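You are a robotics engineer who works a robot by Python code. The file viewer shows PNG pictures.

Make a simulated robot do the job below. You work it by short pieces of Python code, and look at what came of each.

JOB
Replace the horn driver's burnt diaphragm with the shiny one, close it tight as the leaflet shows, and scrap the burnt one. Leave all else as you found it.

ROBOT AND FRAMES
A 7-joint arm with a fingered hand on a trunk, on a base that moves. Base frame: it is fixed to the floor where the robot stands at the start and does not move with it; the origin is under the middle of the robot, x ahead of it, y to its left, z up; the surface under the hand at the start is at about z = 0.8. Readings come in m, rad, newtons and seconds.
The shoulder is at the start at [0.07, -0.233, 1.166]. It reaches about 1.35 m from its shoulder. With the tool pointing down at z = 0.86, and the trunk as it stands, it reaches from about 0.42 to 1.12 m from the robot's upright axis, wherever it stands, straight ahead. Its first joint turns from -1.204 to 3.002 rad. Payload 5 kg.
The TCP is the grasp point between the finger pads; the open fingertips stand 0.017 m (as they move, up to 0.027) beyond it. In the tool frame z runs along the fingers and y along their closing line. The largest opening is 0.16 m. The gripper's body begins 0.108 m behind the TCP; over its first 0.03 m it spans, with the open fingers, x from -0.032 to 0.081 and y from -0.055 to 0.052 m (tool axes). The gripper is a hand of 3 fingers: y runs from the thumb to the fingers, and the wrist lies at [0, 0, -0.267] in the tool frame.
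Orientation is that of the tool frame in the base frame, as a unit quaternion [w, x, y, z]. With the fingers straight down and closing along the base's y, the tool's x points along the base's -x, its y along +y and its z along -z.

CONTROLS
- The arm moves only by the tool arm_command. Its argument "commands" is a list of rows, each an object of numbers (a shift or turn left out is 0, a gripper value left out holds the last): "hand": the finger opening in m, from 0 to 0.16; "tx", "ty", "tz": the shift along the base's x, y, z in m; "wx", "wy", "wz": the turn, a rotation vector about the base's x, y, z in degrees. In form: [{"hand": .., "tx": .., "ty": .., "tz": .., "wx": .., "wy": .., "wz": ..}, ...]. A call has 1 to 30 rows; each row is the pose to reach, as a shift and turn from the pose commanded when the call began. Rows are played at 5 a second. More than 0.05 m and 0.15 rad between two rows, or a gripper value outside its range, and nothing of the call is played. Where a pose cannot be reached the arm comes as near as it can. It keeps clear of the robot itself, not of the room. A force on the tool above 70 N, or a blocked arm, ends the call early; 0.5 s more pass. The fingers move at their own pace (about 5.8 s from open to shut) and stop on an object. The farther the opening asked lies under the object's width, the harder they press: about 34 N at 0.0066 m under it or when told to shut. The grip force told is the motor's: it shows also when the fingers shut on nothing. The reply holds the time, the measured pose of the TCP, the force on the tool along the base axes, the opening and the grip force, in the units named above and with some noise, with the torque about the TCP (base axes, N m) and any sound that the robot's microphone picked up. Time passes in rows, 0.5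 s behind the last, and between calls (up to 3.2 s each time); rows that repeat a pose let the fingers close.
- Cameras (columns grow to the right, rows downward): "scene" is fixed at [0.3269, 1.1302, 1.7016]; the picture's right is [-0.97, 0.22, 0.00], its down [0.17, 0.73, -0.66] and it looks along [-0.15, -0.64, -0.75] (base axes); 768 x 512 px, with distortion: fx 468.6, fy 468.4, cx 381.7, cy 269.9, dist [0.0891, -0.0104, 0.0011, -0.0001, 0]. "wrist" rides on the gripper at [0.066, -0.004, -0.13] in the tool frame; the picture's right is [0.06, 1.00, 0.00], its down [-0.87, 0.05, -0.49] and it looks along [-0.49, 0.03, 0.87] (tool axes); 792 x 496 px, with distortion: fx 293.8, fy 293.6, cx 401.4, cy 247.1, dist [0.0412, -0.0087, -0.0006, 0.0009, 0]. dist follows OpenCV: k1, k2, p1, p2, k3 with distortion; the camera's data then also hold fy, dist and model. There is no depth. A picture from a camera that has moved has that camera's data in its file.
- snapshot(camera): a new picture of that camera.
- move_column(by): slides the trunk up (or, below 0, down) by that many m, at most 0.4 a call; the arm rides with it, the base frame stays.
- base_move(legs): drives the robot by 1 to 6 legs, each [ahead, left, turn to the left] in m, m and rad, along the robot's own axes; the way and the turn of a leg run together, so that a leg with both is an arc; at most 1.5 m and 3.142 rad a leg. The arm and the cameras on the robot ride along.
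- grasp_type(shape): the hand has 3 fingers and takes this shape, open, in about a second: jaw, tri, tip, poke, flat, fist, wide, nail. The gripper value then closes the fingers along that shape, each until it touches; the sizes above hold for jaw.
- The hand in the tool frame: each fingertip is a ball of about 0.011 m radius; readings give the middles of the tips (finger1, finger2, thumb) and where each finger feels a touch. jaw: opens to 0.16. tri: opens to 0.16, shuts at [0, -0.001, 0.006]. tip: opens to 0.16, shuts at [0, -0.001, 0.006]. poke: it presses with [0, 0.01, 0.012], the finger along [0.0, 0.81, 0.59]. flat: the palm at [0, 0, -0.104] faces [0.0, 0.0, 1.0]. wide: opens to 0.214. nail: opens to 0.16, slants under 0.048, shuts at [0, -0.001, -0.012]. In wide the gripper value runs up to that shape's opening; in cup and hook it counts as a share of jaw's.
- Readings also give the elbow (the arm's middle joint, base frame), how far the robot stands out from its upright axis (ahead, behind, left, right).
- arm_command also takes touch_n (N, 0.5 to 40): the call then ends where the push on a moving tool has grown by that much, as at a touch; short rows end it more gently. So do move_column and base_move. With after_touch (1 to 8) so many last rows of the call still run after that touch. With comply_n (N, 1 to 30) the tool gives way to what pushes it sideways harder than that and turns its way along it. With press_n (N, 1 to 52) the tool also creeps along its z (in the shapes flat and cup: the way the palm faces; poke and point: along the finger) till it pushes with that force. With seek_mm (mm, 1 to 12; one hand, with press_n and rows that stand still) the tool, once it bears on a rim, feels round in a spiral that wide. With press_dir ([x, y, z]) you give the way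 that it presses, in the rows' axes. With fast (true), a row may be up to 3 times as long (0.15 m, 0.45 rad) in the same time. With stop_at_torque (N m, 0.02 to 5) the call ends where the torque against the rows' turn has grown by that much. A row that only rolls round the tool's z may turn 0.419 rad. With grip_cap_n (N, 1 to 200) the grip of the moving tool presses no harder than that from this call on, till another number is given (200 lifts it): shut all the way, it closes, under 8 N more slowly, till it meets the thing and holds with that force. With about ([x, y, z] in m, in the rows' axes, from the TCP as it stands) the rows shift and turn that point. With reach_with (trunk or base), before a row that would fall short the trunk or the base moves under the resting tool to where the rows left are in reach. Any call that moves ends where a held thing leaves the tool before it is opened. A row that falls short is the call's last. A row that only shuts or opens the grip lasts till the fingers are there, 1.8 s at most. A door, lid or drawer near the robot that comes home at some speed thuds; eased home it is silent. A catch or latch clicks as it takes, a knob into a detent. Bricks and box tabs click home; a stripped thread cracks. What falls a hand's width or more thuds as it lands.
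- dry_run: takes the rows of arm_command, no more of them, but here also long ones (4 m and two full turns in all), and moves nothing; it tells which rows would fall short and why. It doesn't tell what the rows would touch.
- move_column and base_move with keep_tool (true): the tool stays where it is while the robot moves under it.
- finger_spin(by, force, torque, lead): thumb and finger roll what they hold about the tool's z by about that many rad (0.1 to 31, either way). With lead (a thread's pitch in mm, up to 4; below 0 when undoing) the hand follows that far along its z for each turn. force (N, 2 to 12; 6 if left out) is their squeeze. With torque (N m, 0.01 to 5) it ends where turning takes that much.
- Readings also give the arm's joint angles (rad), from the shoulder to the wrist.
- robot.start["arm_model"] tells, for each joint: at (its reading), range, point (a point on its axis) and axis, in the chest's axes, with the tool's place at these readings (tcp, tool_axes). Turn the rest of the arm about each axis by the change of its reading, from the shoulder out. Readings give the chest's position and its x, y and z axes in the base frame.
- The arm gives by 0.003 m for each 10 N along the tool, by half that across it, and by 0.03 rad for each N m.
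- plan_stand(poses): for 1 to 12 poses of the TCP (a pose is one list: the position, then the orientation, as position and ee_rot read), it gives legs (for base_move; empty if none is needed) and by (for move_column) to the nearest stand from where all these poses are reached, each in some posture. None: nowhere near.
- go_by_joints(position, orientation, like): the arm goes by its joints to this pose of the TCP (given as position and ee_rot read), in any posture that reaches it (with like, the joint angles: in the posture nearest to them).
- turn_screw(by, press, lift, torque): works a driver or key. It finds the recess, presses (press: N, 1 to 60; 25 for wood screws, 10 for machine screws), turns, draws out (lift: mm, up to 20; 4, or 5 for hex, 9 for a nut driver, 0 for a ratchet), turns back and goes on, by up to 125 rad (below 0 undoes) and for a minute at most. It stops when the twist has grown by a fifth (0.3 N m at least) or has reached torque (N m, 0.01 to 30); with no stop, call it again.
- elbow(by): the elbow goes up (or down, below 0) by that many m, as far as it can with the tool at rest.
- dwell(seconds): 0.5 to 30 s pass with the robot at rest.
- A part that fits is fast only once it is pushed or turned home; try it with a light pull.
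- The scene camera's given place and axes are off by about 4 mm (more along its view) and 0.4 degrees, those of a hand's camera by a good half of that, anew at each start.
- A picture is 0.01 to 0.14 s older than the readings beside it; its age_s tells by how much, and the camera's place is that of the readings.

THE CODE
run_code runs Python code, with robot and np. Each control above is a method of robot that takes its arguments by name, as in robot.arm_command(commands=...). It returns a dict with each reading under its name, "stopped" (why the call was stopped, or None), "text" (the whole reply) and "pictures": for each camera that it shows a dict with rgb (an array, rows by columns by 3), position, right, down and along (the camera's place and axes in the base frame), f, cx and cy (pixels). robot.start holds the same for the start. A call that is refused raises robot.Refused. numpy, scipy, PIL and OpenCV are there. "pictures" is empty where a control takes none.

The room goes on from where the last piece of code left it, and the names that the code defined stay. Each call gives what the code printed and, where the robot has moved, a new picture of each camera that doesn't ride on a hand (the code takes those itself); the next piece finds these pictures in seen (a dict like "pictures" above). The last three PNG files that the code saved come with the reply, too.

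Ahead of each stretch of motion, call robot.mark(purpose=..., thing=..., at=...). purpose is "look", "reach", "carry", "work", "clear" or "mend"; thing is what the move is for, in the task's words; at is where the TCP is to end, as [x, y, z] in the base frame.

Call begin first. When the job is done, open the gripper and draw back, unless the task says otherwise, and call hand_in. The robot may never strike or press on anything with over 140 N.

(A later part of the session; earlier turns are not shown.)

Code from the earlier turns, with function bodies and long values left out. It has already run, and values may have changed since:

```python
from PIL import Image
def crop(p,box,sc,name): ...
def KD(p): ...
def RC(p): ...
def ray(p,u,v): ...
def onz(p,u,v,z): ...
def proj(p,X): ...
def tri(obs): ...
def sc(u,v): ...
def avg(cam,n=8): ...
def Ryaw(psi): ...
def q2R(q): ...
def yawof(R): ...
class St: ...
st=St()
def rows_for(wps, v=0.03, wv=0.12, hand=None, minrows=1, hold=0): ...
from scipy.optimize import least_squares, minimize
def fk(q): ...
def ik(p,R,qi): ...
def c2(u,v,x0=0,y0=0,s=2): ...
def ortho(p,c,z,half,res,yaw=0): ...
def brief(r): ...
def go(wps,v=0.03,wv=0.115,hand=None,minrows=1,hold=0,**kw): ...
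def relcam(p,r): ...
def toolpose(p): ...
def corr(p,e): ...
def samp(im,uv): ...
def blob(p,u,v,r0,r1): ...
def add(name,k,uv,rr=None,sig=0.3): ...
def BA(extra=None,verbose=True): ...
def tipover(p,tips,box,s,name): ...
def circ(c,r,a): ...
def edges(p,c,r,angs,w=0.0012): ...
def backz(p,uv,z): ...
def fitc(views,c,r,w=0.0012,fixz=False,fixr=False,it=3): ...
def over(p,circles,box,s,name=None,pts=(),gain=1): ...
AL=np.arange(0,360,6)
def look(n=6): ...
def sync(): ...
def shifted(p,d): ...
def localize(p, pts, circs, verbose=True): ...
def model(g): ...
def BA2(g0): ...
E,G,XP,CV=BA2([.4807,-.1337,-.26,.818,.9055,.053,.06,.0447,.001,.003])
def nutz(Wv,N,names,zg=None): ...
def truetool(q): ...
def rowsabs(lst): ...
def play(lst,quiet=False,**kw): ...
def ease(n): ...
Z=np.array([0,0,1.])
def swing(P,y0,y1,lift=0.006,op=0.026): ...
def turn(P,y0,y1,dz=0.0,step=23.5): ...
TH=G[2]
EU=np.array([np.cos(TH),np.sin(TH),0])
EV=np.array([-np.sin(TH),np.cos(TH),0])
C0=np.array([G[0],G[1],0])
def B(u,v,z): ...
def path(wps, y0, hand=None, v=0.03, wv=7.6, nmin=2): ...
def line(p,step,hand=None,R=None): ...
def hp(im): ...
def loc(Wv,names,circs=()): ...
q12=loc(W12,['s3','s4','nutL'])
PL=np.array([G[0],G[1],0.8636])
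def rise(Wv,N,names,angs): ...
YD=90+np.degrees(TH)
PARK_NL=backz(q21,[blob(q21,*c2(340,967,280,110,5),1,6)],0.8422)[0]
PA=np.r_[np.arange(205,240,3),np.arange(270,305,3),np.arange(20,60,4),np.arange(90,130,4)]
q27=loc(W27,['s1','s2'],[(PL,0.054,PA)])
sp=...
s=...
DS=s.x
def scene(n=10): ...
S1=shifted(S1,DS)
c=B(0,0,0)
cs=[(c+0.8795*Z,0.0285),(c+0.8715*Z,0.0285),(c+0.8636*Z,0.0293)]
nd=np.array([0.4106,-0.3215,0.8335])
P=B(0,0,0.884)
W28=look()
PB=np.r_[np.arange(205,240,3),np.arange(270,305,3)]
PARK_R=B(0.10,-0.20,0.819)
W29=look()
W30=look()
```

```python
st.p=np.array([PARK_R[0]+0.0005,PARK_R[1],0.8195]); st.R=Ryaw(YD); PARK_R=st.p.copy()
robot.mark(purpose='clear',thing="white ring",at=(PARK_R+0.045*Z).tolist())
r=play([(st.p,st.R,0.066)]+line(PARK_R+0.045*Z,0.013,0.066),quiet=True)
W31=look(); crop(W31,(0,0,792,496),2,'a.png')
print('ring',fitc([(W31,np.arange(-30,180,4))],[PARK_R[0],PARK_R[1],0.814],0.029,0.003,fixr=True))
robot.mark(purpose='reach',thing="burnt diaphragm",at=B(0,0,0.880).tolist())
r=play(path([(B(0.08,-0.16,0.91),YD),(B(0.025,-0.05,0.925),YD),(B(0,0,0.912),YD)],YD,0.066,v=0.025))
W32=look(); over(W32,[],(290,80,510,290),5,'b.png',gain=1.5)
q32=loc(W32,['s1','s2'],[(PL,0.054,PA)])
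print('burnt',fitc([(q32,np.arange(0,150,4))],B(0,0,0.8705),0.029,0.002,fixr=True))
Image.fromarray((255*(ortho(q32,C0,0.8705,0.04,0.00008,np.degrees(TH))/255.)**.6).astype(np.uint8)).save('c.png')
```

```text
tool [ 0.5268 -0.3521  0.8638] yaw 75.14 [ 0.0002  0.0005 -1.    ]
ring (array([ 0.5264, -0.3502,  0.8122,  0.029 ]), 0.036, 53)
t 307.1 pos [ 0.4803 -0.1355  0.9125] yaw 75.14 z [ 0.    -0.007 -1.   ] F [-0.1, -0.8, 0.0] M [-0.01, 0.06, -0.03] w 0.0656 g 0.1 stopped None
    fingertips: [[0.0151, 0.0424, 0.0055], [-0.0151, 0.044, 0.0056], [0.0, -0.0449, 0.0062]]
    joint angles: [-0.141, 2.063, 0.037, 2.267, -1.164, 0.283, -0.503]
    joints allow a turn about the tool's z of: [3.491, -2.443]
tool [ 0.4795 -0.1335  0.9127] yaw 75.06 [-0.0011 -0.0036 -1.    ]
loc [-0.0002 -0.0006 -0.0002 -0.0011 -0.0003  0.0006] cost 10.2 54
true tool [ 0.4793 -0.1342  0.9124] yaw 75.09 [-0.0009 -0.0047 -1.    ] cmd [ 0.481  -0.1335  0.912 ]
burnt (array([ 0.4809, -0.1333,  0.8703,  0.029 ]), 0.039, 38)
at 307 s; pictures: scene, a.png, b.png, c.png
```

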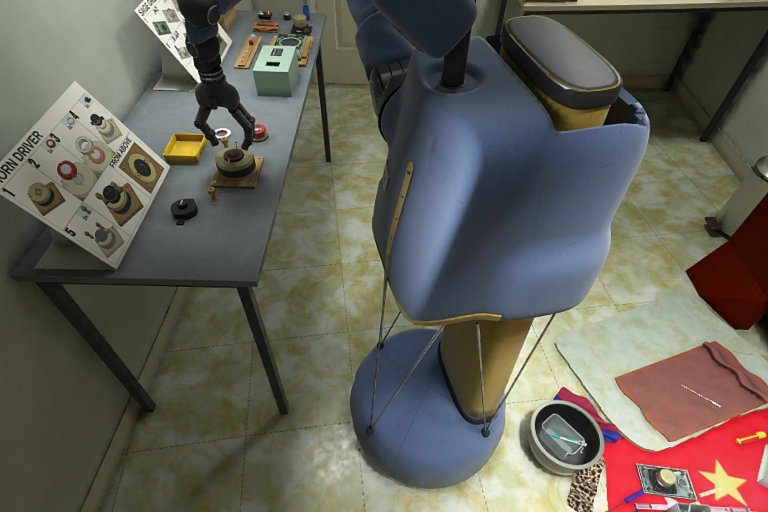

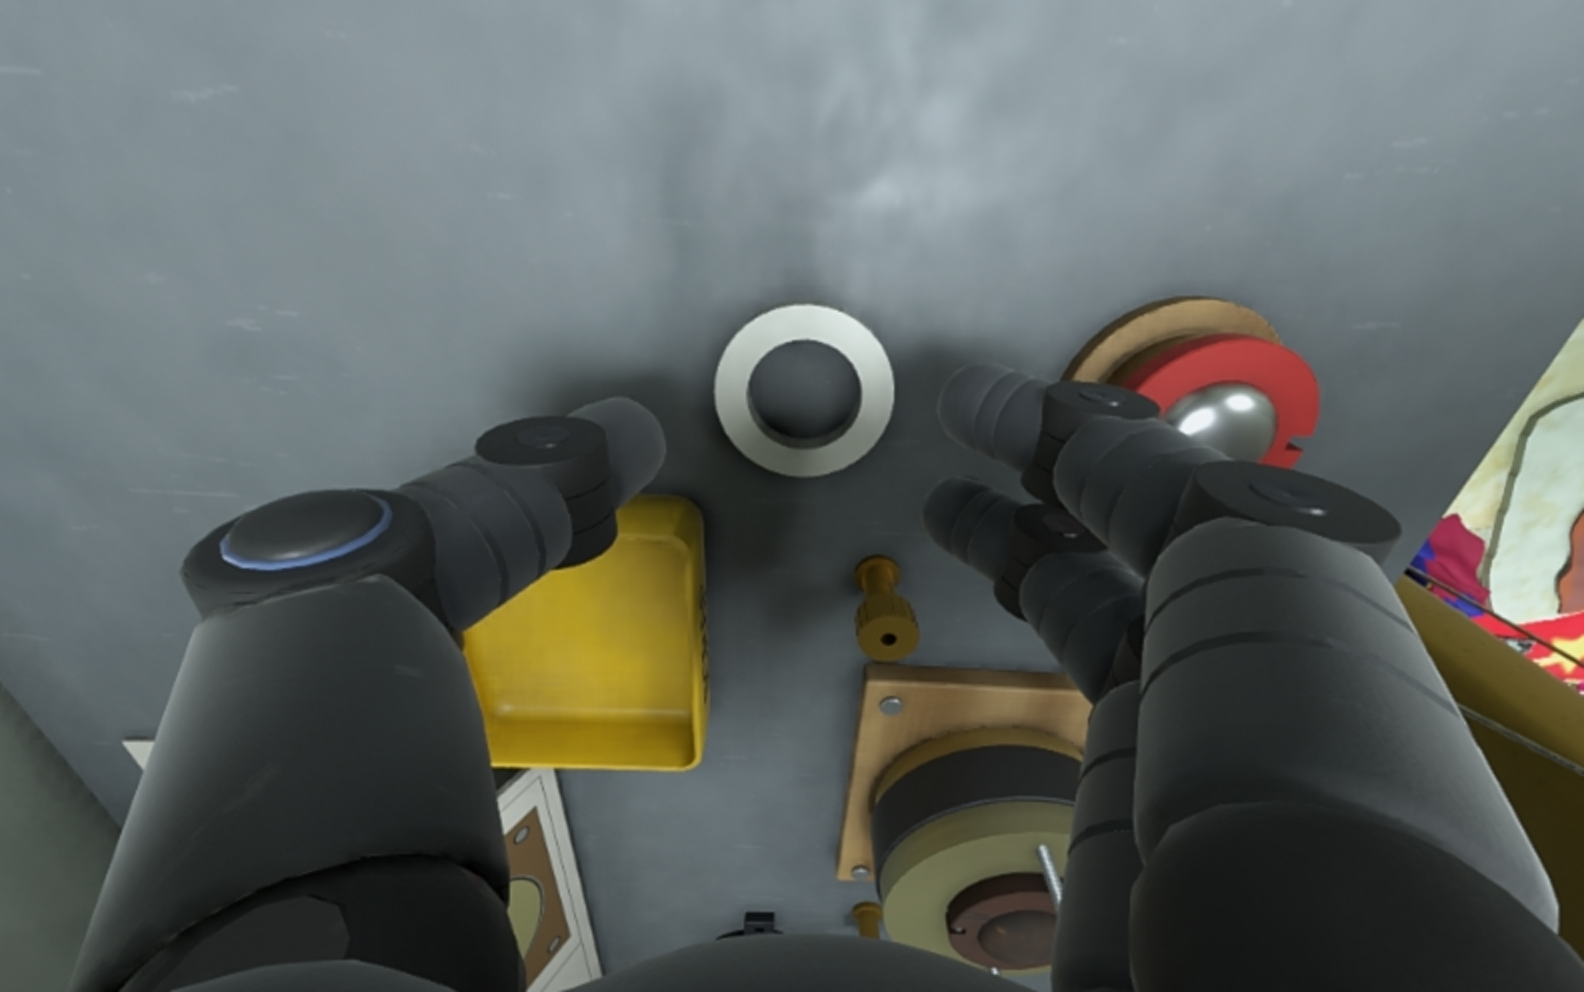

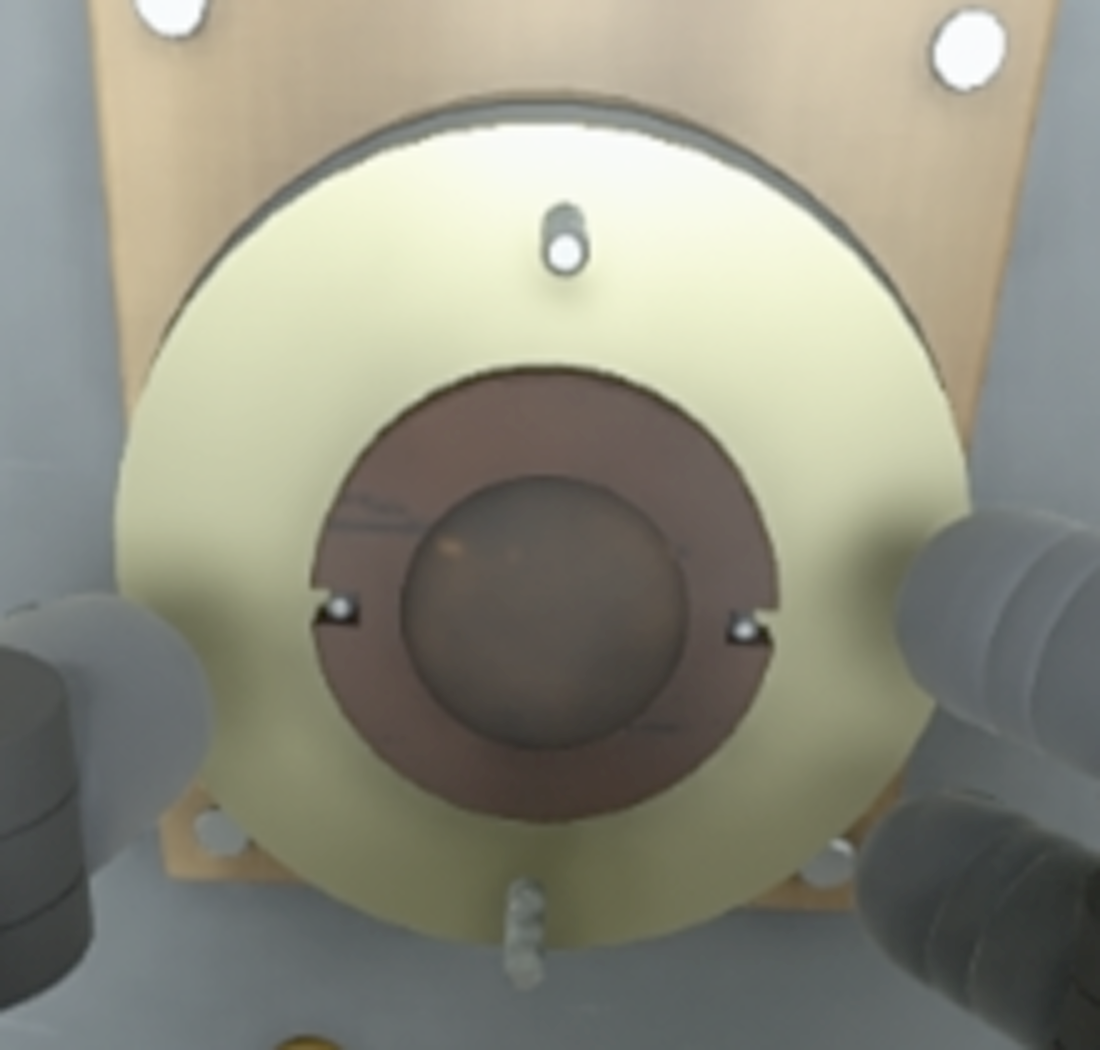

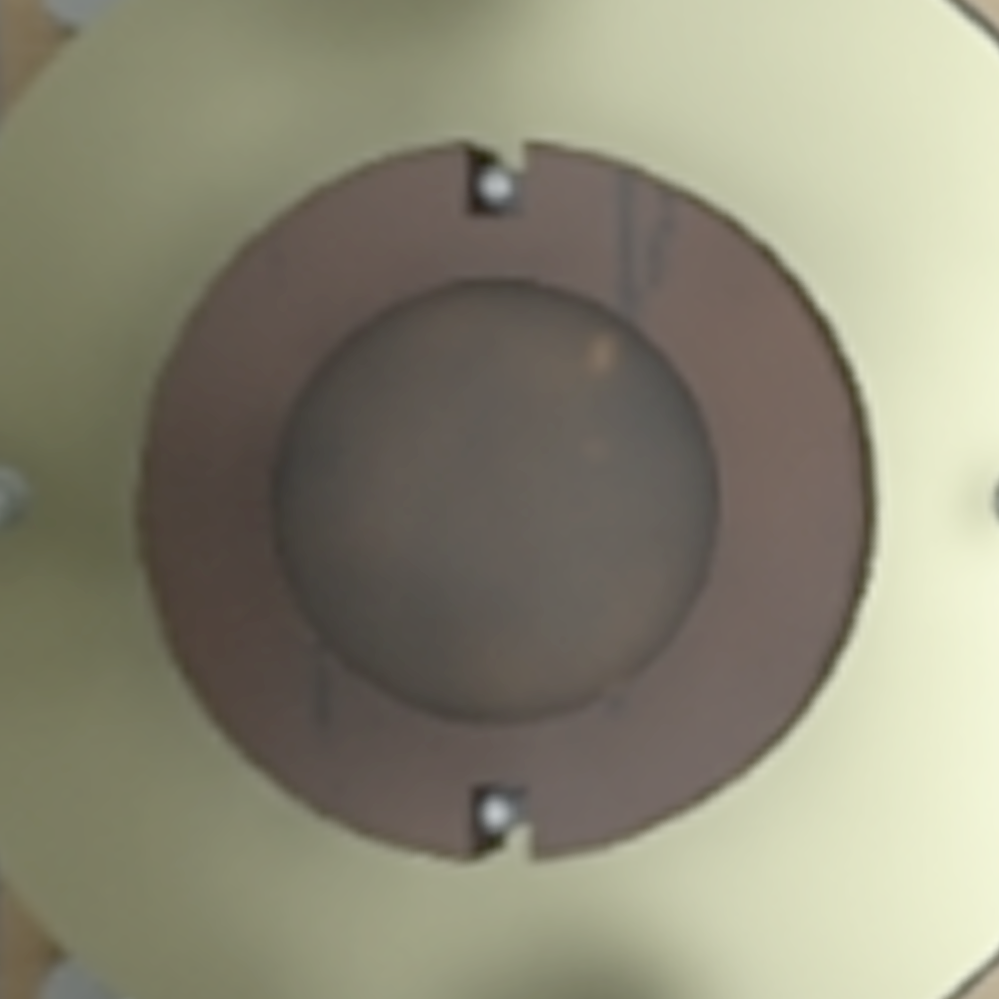

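```python
RING=fitc([(W31,np.arange(-30,180,4))],[PARK_R[0],PARK_R[1],0.8135],0.029,0.003,fixz=True)[0]
st.p=0.5*(st.p+truetool(q32)[0])
r=play(path([(B(0,0,0.884),YD)],YD,0.062,v=0.012),quiet=True)
r=play(line(B(0,0,0.877),0.001),touch_n=3)
W33=look(); q33=loc(W33,['s1','s2'],[(PL,0.054,PB)])
st.p=truetool(q33)[0]; st.R=Ryaw(YD)
P=np.array([C0[0],C0[1],st.p[2]-0.0008])
r=play([(P,st.R,None),(P,st.R,0.03),(P,st.R,0.03),(P,st.R,0.03)],grip_cap_n=9)
W34=look(); q34=loc(W34,['s1','s2'],[(PL,0.054,PB)])
Image.fromarray(np.hstack([over(Wv,[],(290,80,510,320),3.5,gain=1.5) for Wv in (W33,W34)])).save('a.png')
```

```text
t 310.4 pos [ 0.4823 -0.1347  0.8789] yaw 75.14 z [ 0.001 -0.002 -1.   ] F [0.2, -0.7, -0.1] M [-0.02, 0.01, -0.01] w 0.0624 g 0.1 stopped stopped in row 8: the force on the tool changed by as much as was asked; the commanded pose now lies on the row's line, as far along as the tool got
    fingertips: [[0.015, 0.0407, 0.0064], [-0.0147, 0.0418, 0.0065], [-0.0002, -0.0427, 0.0049]]
    joint angles: [-0.208, 2.042, 0.04, 2.264, -1.133, 0.227, -0.501]
    joints allow a turn about the tool's z of: [3.491, -2.443]
    stopped in row 8: the force on the tool changed by as much as was asked; the commanded pose now lies on the row's line, as far along as the tool got
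tool [ 0.4815 -0.134   0.879 ] yaw 75.11 [ 0.0002 -0.0021 -1.    ]
loc [-0.0001  0.0007  0.0006  0.0009  0.0003  0.0002] cost 1.2 34
true tool [ 0.4813 -0.1331  0.8796] yaw 75.12 [-0.0001 -0.0012 -1.    ] cmd [ 0.4823 -0.1347  0.8789]
t 311.6 pos [ 0.4824 -0.1339  0.8786] yaw 75.21 z [ 0.  0. -1.] F [-0.3, 0.5, 2.4] M [0.0, 0.01, 0.05] w 0.0472 g 4.9 stopped None
    mean force: [-0.63, 0.12, 2.62]
    fingertips: [[0.0148, 0.033, 0.0066], [-0.015, 0.0352, 0.0072], [-0.0004, -0.0349, 0.0049]]
    touch: [[0.0116, 0.0267, 0.0108], [-0.0129, 0.0292, 0.0121], [0.001, -0.0276, 0.0115]]
    joint angles: [-0.206, 2.04, 0.038, 2.264, -1.134, 0.227, -0.503]
    joints allow a turn about the tool's z of: [3.491, -2.443]
tool [ 0.4807 -0.1341  0.8795] yaw 75.23 [-0.0001  0.001  -1.    ]
loc [ 0.0001  0.0005  0.0005 -0.0007  0.0005 -0.0014] cost 1.6 34
true tool [ 0.4809 -0.1338  0.8799] yaw 75.15 [-0.0006  0.0003 -1.    ] cmd [ 0.481  -0.1335  0.8788]
at 312 s; pictures: scene, a.png
```

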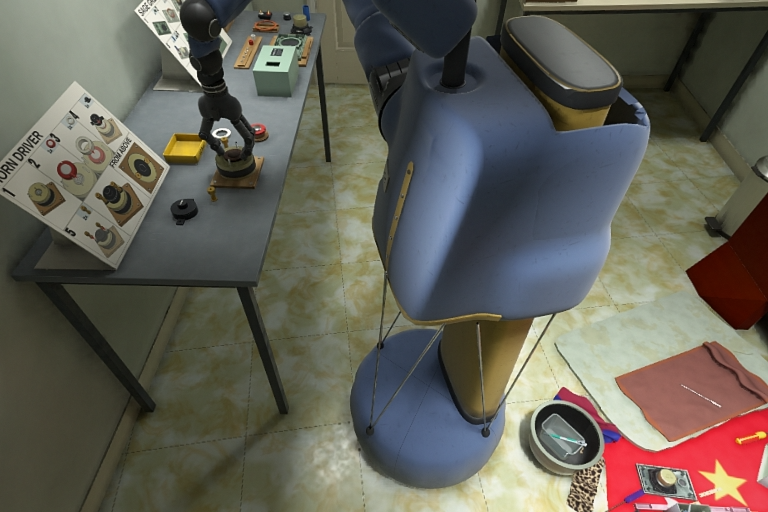

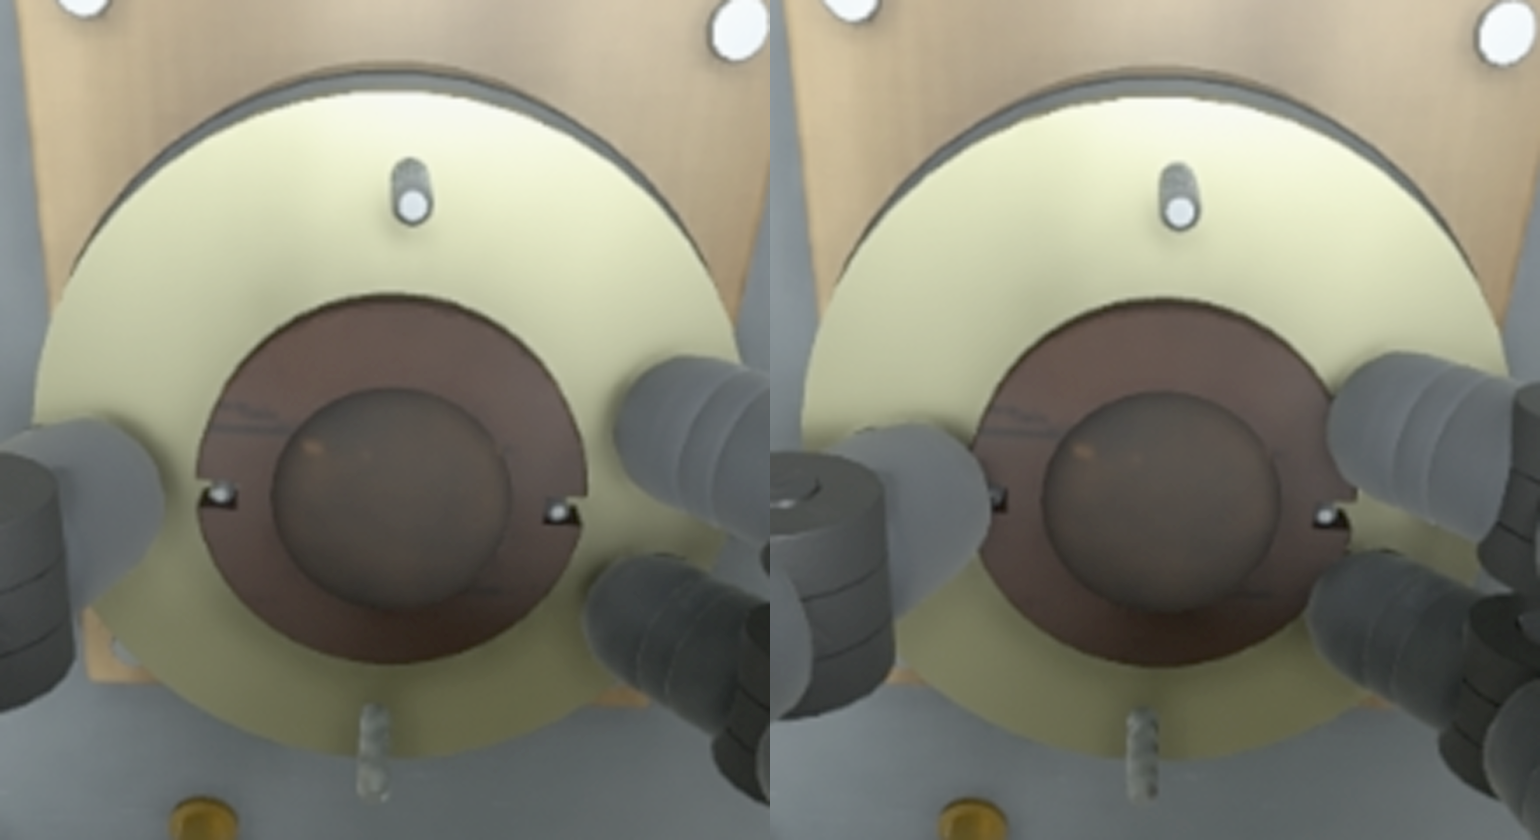

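```python
TC=[tri([(CV['1'],*c2(655,506)),(CV['2'],*c2(484,330))]),tri([(CV['1'],*c2(627,622)),(CV['2'],*c2(241,318))])]
print(TC,[((t[0]-C0)@EU,(t[0]-C0)@EV) for t in TC])
robot.mark(purpose='carry',thing="burnt diaphragm",at=B(0.185,-0.078,0.835).tolist())
r=play([(P+d*Z,st.R,None) for d in (0.001,0.003,0.006,0.010,0.015,0.02)])
W35=look()
Image.fromarray(np.hstack([over(Wv,[],(290,80,510,320),3.5,gain=1.5) for Wv in (W34,W35)])).save('a.png')
crop(avg('scene'),(195,115,275,195),11,'b.png')
Image.fromarray(np.hstack([ortho(Wv,B(0.185,-0.08,0),0.836,0.08,0.00025,np.degrees(TH)) for Wv in (CV['1'],W31)])).save('c.png')
```

```text
[(array([ 0.603 , -0.2036,  0.8294]), [array([-0. , -0.7]), array([-1. ,  0.4])]), (array([ 0.6966, -0.2274,  0.8312]), [array([-0. ,  0.1]), array([ 0.2, -0. ])])] [(np.float64(0.1359257561749141), np.float64(-0.03653309216641184)), (np.float64(0.23242454499150564), np.float64(-0.035504020365612995))]
t 312.9 pos [ 0.4831 -0.1347  0.893 ] yaw 75.05 z [ 0.001 -0.002 -1.   ] F [-1.0, 0.0, 0.3] M [-0.02, 0.03, 0.03] w 0.0338 g 5.6 stopped stopped in row 6: the held thing left the tool; the commanded pose is now the measured one
    fingertips: [[0.0146, 0.026, 0.0062], [-0.0143, 0.0258, 0.0055], [0.0006, -0.025, 0.0028]]
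    joint angles: [-0.18, 2.049, 0.038, 2.264, -1.147, 0.25, -0.503]
    joints allow a turn about the tool's z of: [3.491, -2.443]
    stopped in row 6: the held thing left the tool; the commanded pose is now the measured one
tool [ 0.4813 -0.1347  0.8944] yaw 75.11 [ 0.0004 -0.0019 -1.    ]
at 313 s; pictures: scene, a.png, b.png, c.png
```

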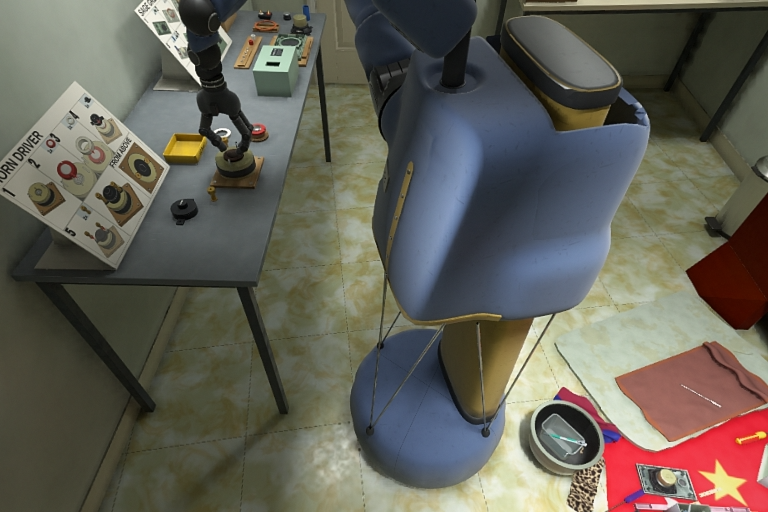

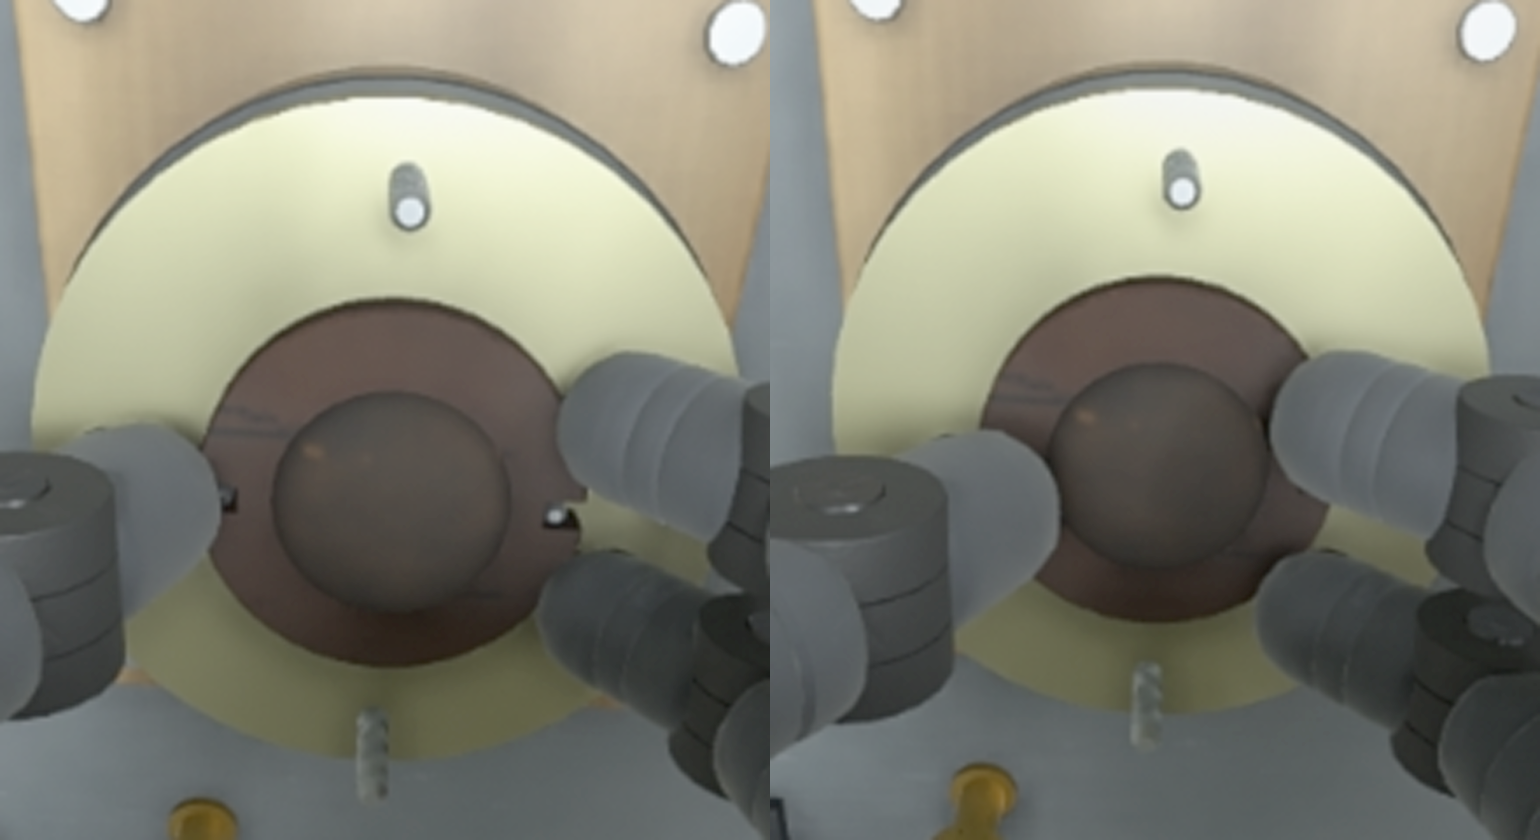

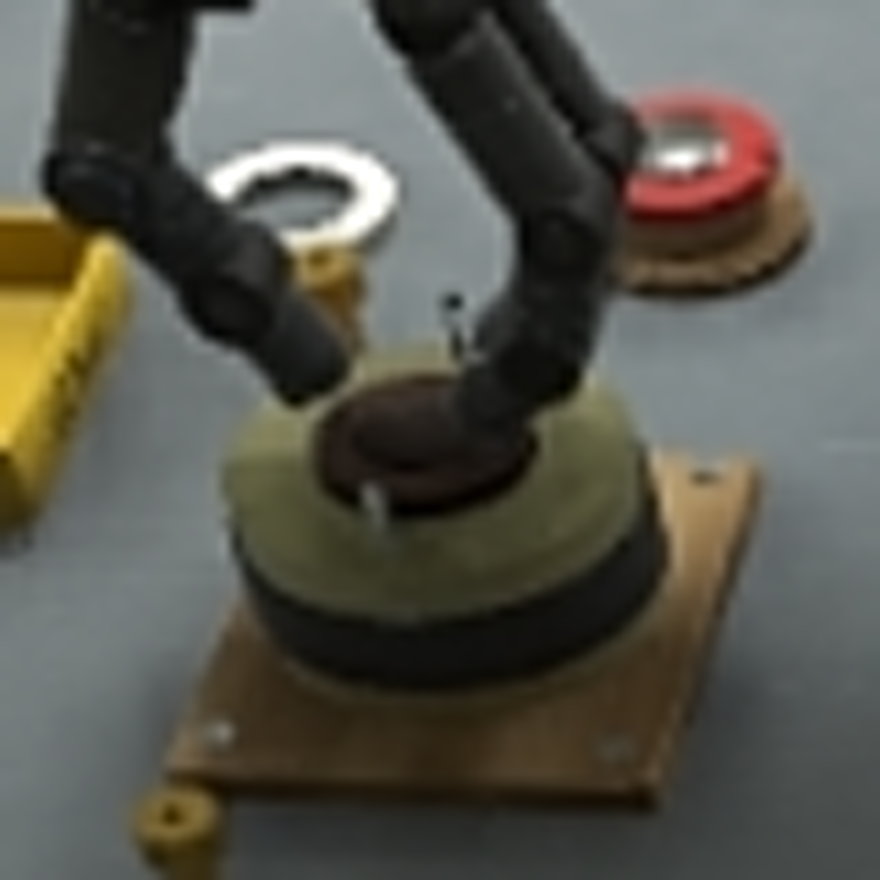

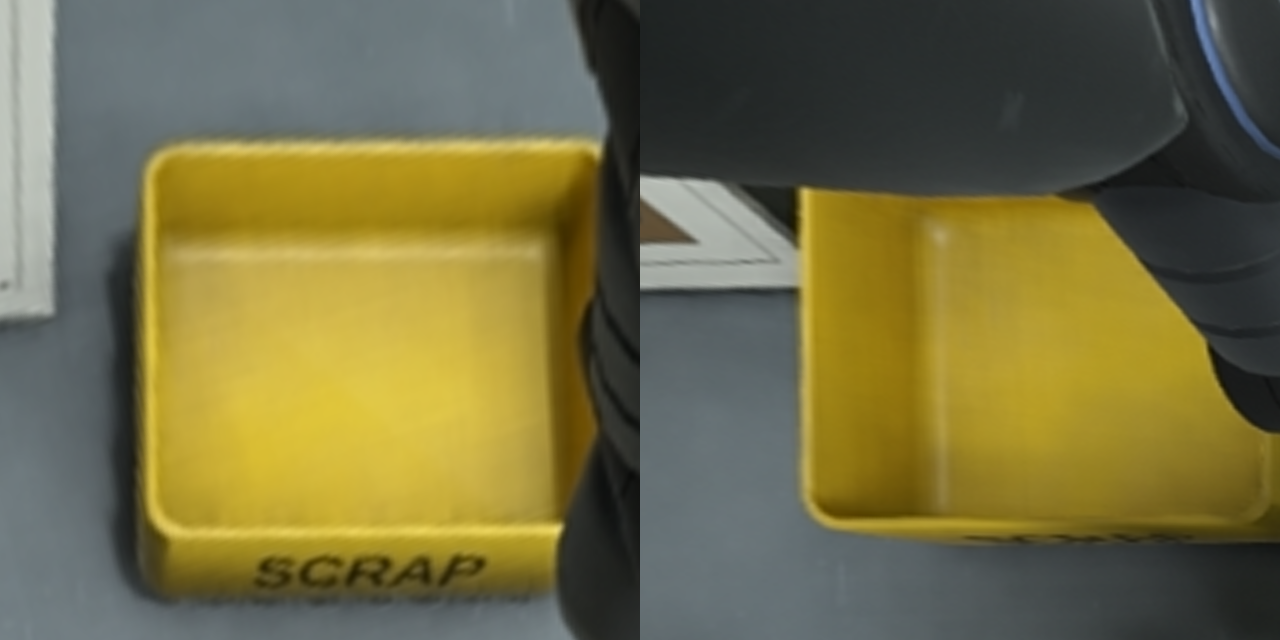

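```python
q35=loc(W35,['s1','s2'],[(PL,0.054,PB)]); st.p=truetool(q35)[0]; st.R=Ryaw(YD)
robot.mark(purpose='mend',thing="burnt diaphragm",at=B(0,0,0.878).tolist())
r=play([(st.p,st.R,0.055)]+line(B(0,0,0.8805),0.004,0.055))
W36=look(); q36=loc(W36,['s1','s2'],[(PL,0.054,PB)])
P=st.p.copy()
r=play([(P-d*Z,st.R,None) for d in (0.002,0.004,0.006,0.007,0.007)])
W37=look(); q37=loc(W37,['s1','s2'],[(PL,0.054,PB)])
Image.fromarray(np.hstack([over(Wv,[],(290,80,510,320),3.5,gain=1.5) for Wv in (W36,W37)])).save('a.png')
crop(avg('scene'),(195,115,275,195),11,'b.png')
```

```text
loc [ 0.      0.0009 -0.0008  0.0005 -0.0006  0.0003] cost 2.0 34
true tool [ 0.4814 -0.1338  0.8937] yaw 75.13 [ 0.001  -0.0014 -1.    ] cmd [ 0.4831 -0.1347  0.893 ]
t 314.8 pos [ 0.4831 -0.1352  0.8788] yaw 75.05 z [ 0.001 -0.002 -1.   ] F [-0.6, 0.8, -0.1] M [0.01, -0.01, 0.0] w 0.0542 g 0.0 stopped None
    fingertips: [[0.0146, 0.0373, 0.006], [-0.0154, 0.0379, 0.0056], [-0.0001, -0.0393, 0.0046]]
    joint angles: [-0.206, 2.04, 0.038, 2.264, -1.134, 0.227, -0.503]
    joints allow a turn about the tool's z of: [3.491, -2.443]
tool [ 0.481  -0.1348  0.8799] yaw 75.16 [-0.0015 -0.0001 -1.    ]
loc [ 0.      0.0007  0.0003 -0.0002 -0.0006 -0.0008] cost 1.5 34
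true tool [ 0.4812 -0.1341  0.8802] yaw 75.12 [-0.0009 -0.0002 -1.    ] cmd [ 0.481  -0.1335  0.8805]
t 315.9 pos [ 0.4826 -0.1352  0.8776] yaw 75.30 z [-0.002 -0.004 -1.   ] F [-2.1, -1.1, 15.2] M [0.03, 0.22, -0.02] w 0.0554 g 0.1 stopped None
    fingertips: [[0.0146, 0.0373, 0.006], [-0.0154, 0.0379, 0.0056], [-0.0001, -0.0393, 0.0046]]
    touch: [[0.0129, 0.0372, 0.0185], [-0.0168, 0.0372, 0.018], [-0.0017, -0.0436, 0.018]]
    joint angles: [-0.216, 2.042, 0.042, 2.258, -1.133, 0.227, -0.504]
    joints allow a turn about the tool's z of: [3.491, -2.443]
tool [ 0.4811 -0.1337  0.8775] yaw 75.14 [-0.0039 -0.0014 -1.    ]
loc [ 0.0001 -0.0002  0.0015 -0.0002 -0.0008 -0.    ] cost 1.9 34
true tool [ 0.4813 -0.1339  0.879 ] yaw 75.14 [-0.0032 -0.0017 -1.    ] cmd [ 0.481  -0.1335  0.8735]
at 316 s; pictures: scene, a.png, b.png
```

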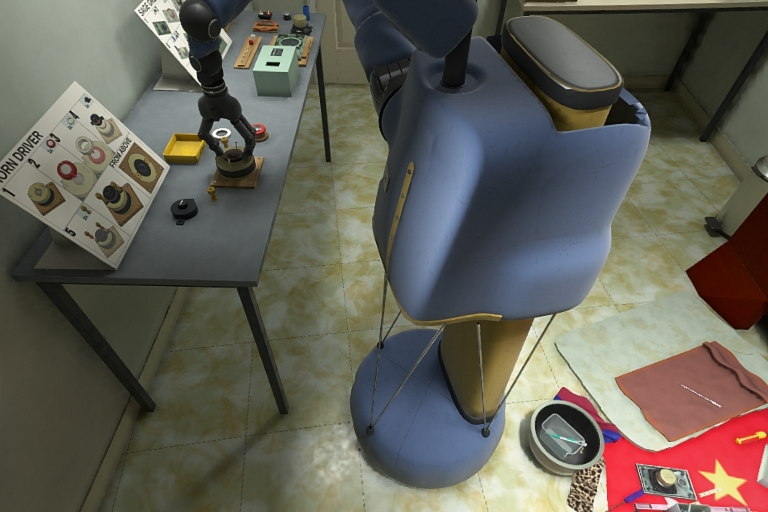

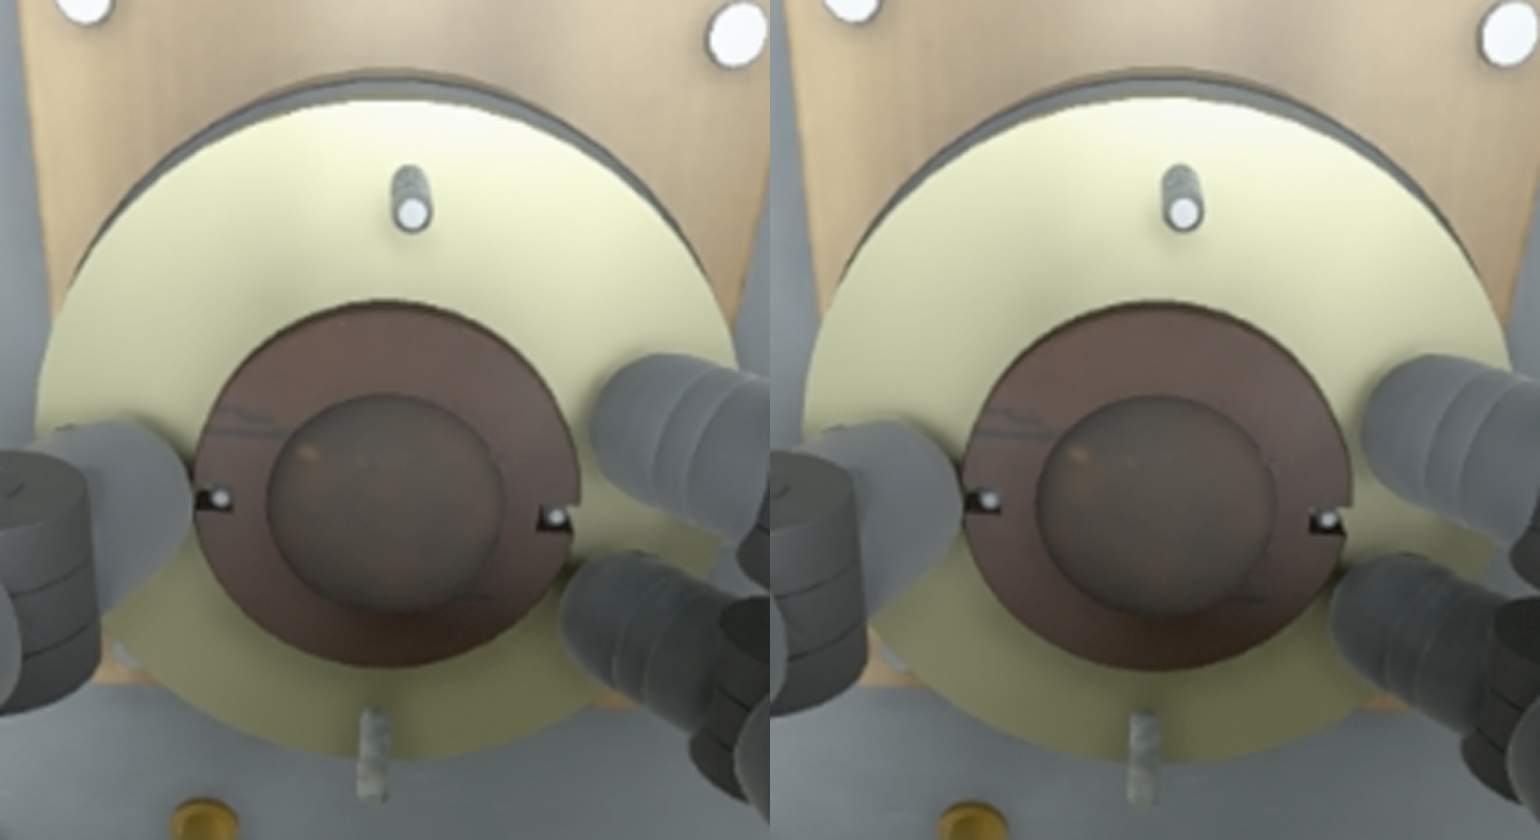

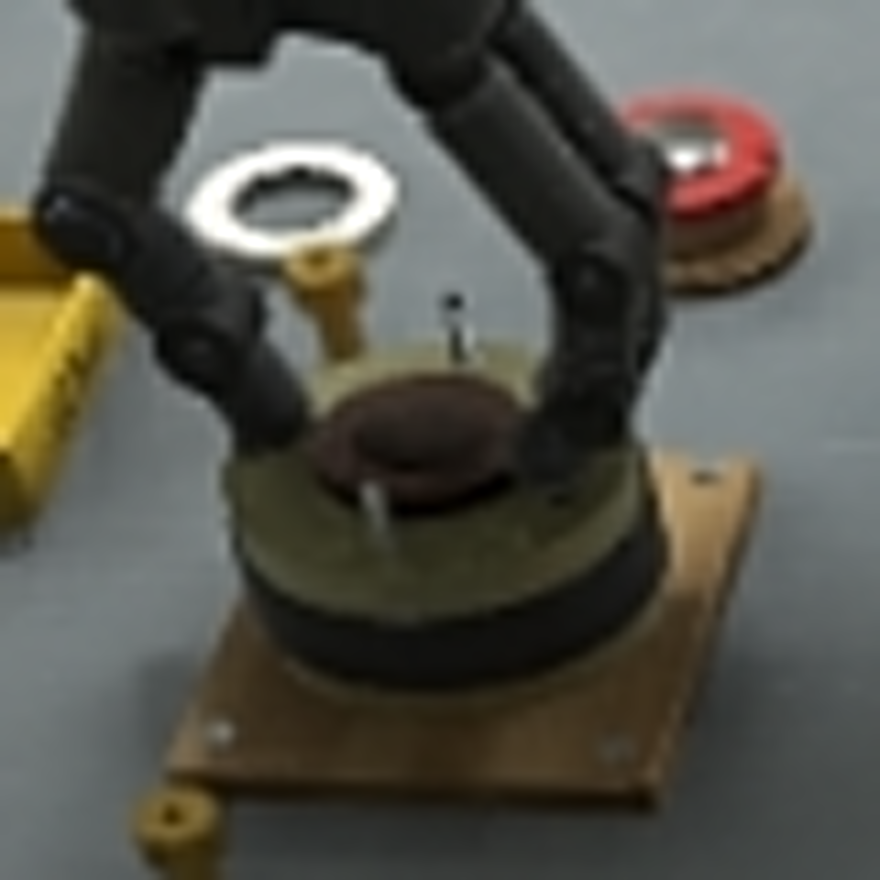

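```python
r=play(line(B(0,0,0.897),0.008),quiet=True)
r=robot.grasp_type(shape='nail'); brief(r)
r=play([(st.p,st.R,0.062)]*2+line(B(0,0,0.888),0.001,0.062))
W38=look(); crop(W38,(0,0,792,496),2,'a.png')
crop(avg('scene'),(185,105,275,195),11,'b.png')
```

```text
t 317.9 pos [ 0.4805 -0.1338  0.8962] yaw 75.05 z [ 0.001 -0.002 -1.   ] F [0.3, 0.9, -0.1] M [0.0, 0.02, 0.0] w 0.1519 g 0.1 stopped None
    fingertips: [[0.0149, 0.0906, 0.006], [-0.0151, 0.0879, 0.0077], [-0.0002, -0.0898, 0.0045]]
    joint angles: [-0.171, 2.053, 0.038, 2.265, -1.15, 0.258, -0.503]
t 322.3 pos [ 0.482  -0.1342  0.8876] yaw 75.05 z [ 0.001 -0.002 -1.   ] F [-0.8, -0.2, 0.1] M [-0.05, 0.01, -0.01] w 0.062 g 0.1 stopped None
    fingertips: [[0.0161, 0.0412, -0.001], [-0.0147, 0.0412, -0.0011], [-0.0005, -0.0428, -0.0026]]
    joint angles: [-0.188, 2.046, 0.037, 2.265, -1.141, 0.241, -0.503]
    joints allow a turn about the tool's z of: [3.491, -2.443]
tool [ 0.4804 -0.1348  0.8889] yaw 75.27 [ 0.0002 -0.0012 -1.    ]
at 322 s; pictures: scene, a.png, b.png
```

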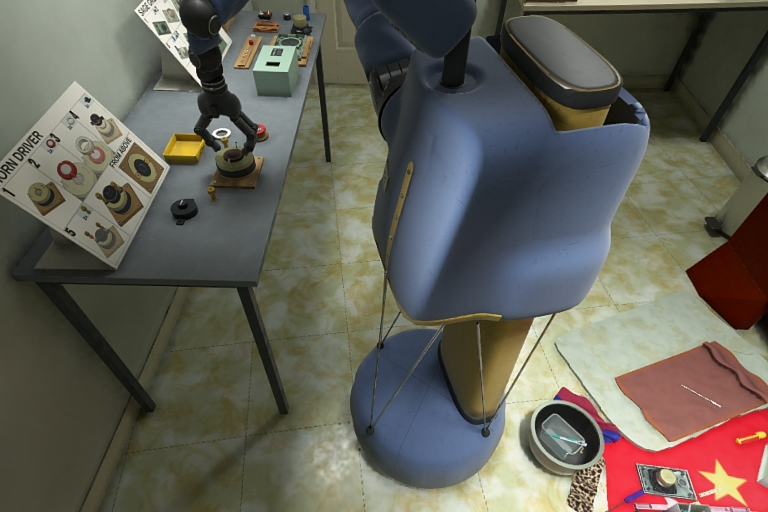

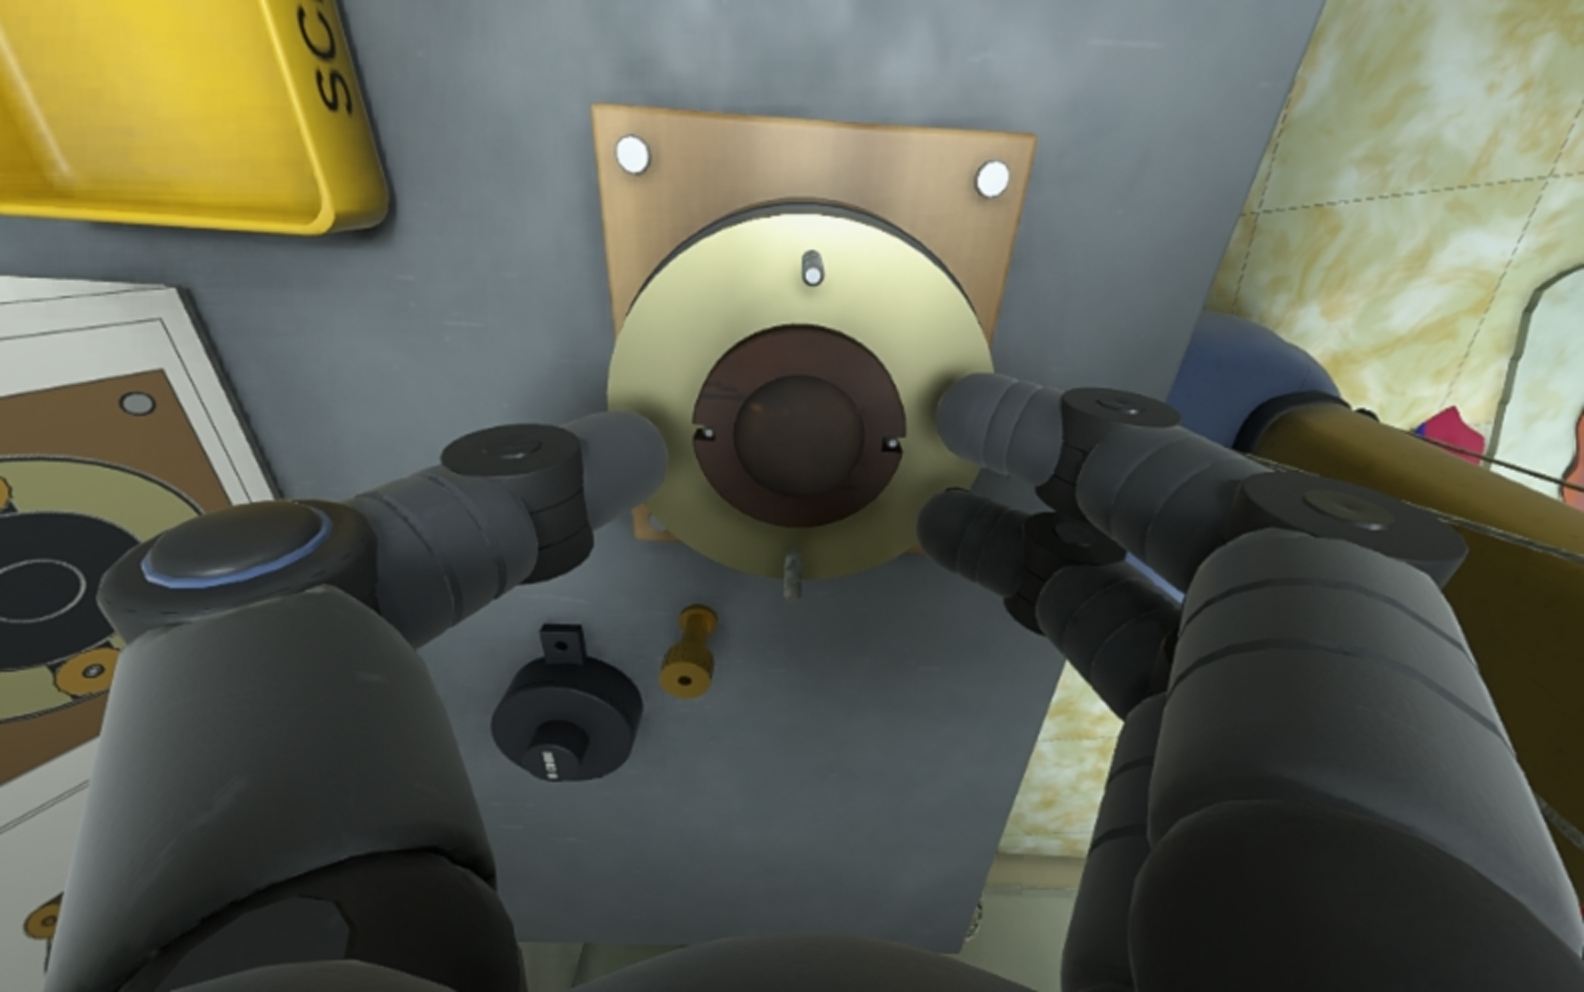

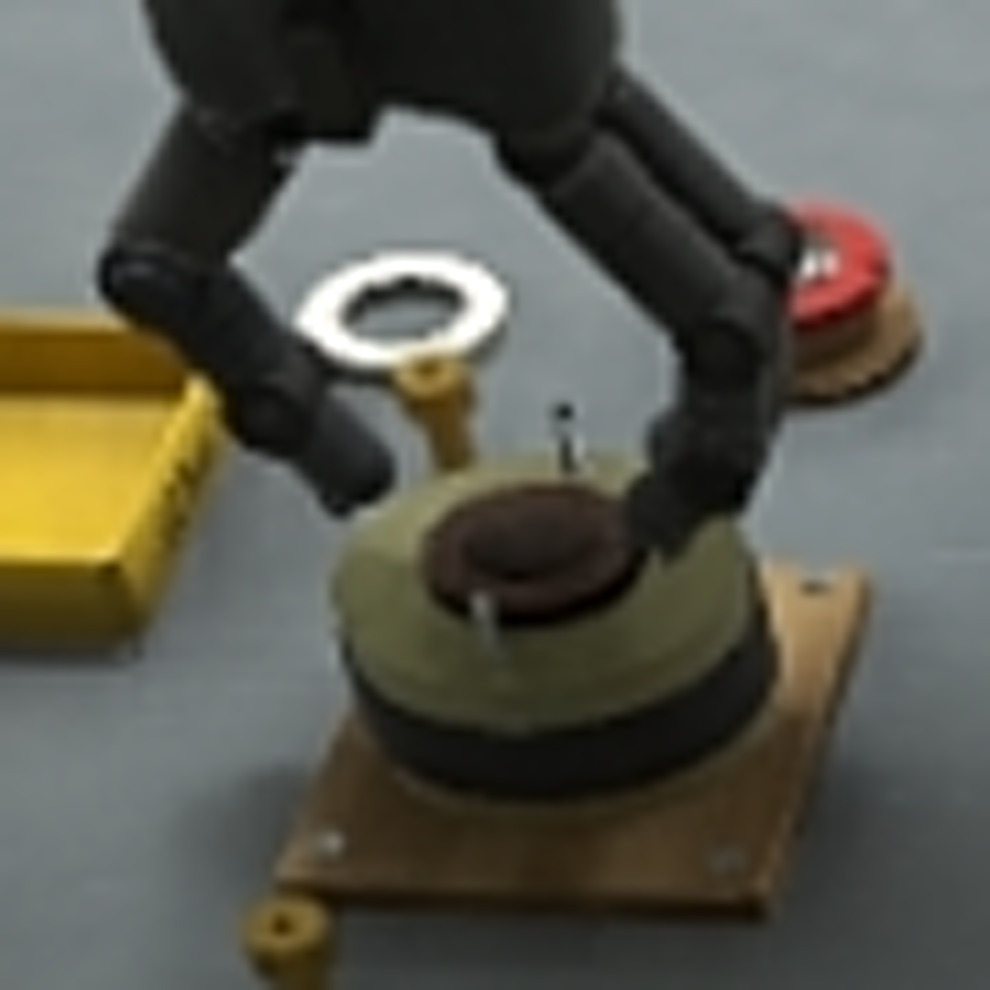

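```python
q38=loc(W38,['s1','s2'],[(PL,0.054,PB)]); st.p=truetool(q38)[0]
bd=fitc([(q38,np.arange(0,150,4))],B(0,0,0.8703),0.029,0.002,fixr=True,fixz=True); print(bd)
r=play(line(B(0,0,0.874),0.004,0.0535))
r=play(line(B(0,0,0.858),0.001),touch_n=4)
W39=look(); q39=loc(W39,['s1','s2'],[(PL,0.054,PB)]); over(W39,[],(280,80,520,320),4,'a.png',gain=1.5)
crop(avg('scene'),(185,105,275,195),11,'b.png')
```

```text
loc [ 0.0002  0.0008 -0.0011  0.0001  0.0001 -0.0023] cost 2.6 34
true tool [ 0.4807 -0.134   0.8879] yaw 75.13 [ 0.     -0.0012 -1.    ] cmd [ 0.481  -0.1335  0.888 ]
(array([ 0.4818, -0.1331,  0.8703,  0.029 ]), 0.066, 38)
t 323.5 pos [ 0.4817 -0.1351  0.8737] yaw 75.05 z [ 0.001 -0.002 -1.   ] F [-0.1, -0.4, -0.2] M [-0.02, 0.02, 0.02] w 0.0556 g 0.1 stopped None
    fingertips: [[0.0151, 0.0373, -0.0055], [-0.0151, 0.0379, -0.0066], [0.0003, -0.0382, -0.0072]]
    joint angles: [-0.216, 2.037, 0.038, 2.264, -1.129, 0.216, -0.501]
    joints allow a turn about the tool's z of: [3.491, -2.443]
t 326.5 pos [ 0.4837 -0.1337  0.8633] yaw 75.05 z [ 0.002 -0.003 -1.   ] F [0.9, 0.1, 2.2] M [0.03, -0.04, -0.02] w 0.0539 g 0.1 stopped stopped in row 13: the force on the tool changed by as much as was asked; the commanded pose now lies on the row's line, as far along as the tool got
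    fingertips: [[0.0146, 0.0373, -0.0069], [-0.0157, 0.0373, -0.0076], [0.0001, -0.0391, -0.0095]]
    touch: [-, -, [-0.0004, -0.0337, 0.0043]]
    joint angles: [-0.236, 2.032, 0.04, 2.264, -1.119, 0.197, -0.499]
    joints allow a turn about the tool's z of: [3.491, -2.443]
    stopped in row 13: the force on the tool changed by as much as was asked; the commanded pose now lies on the row's line, as far along as the tool got
tool [ 0.4821 -0.1334  0.864 ] yaw 75.06 [ 0.0017 -0.0007 -1.    ]
loc [-0.0004  0.0003  0.0011 -0.     -0.0003  0.0002] cost 1.9 34
true tool [ 0.4817 -0.1331  0.8651] yaw 75.07 [ 0.002  -0.0007 -1.    ] cmd [ 0.4837 -0.1337  0.8633]
at 326 s; pictures: scene, a.png, b.png
```

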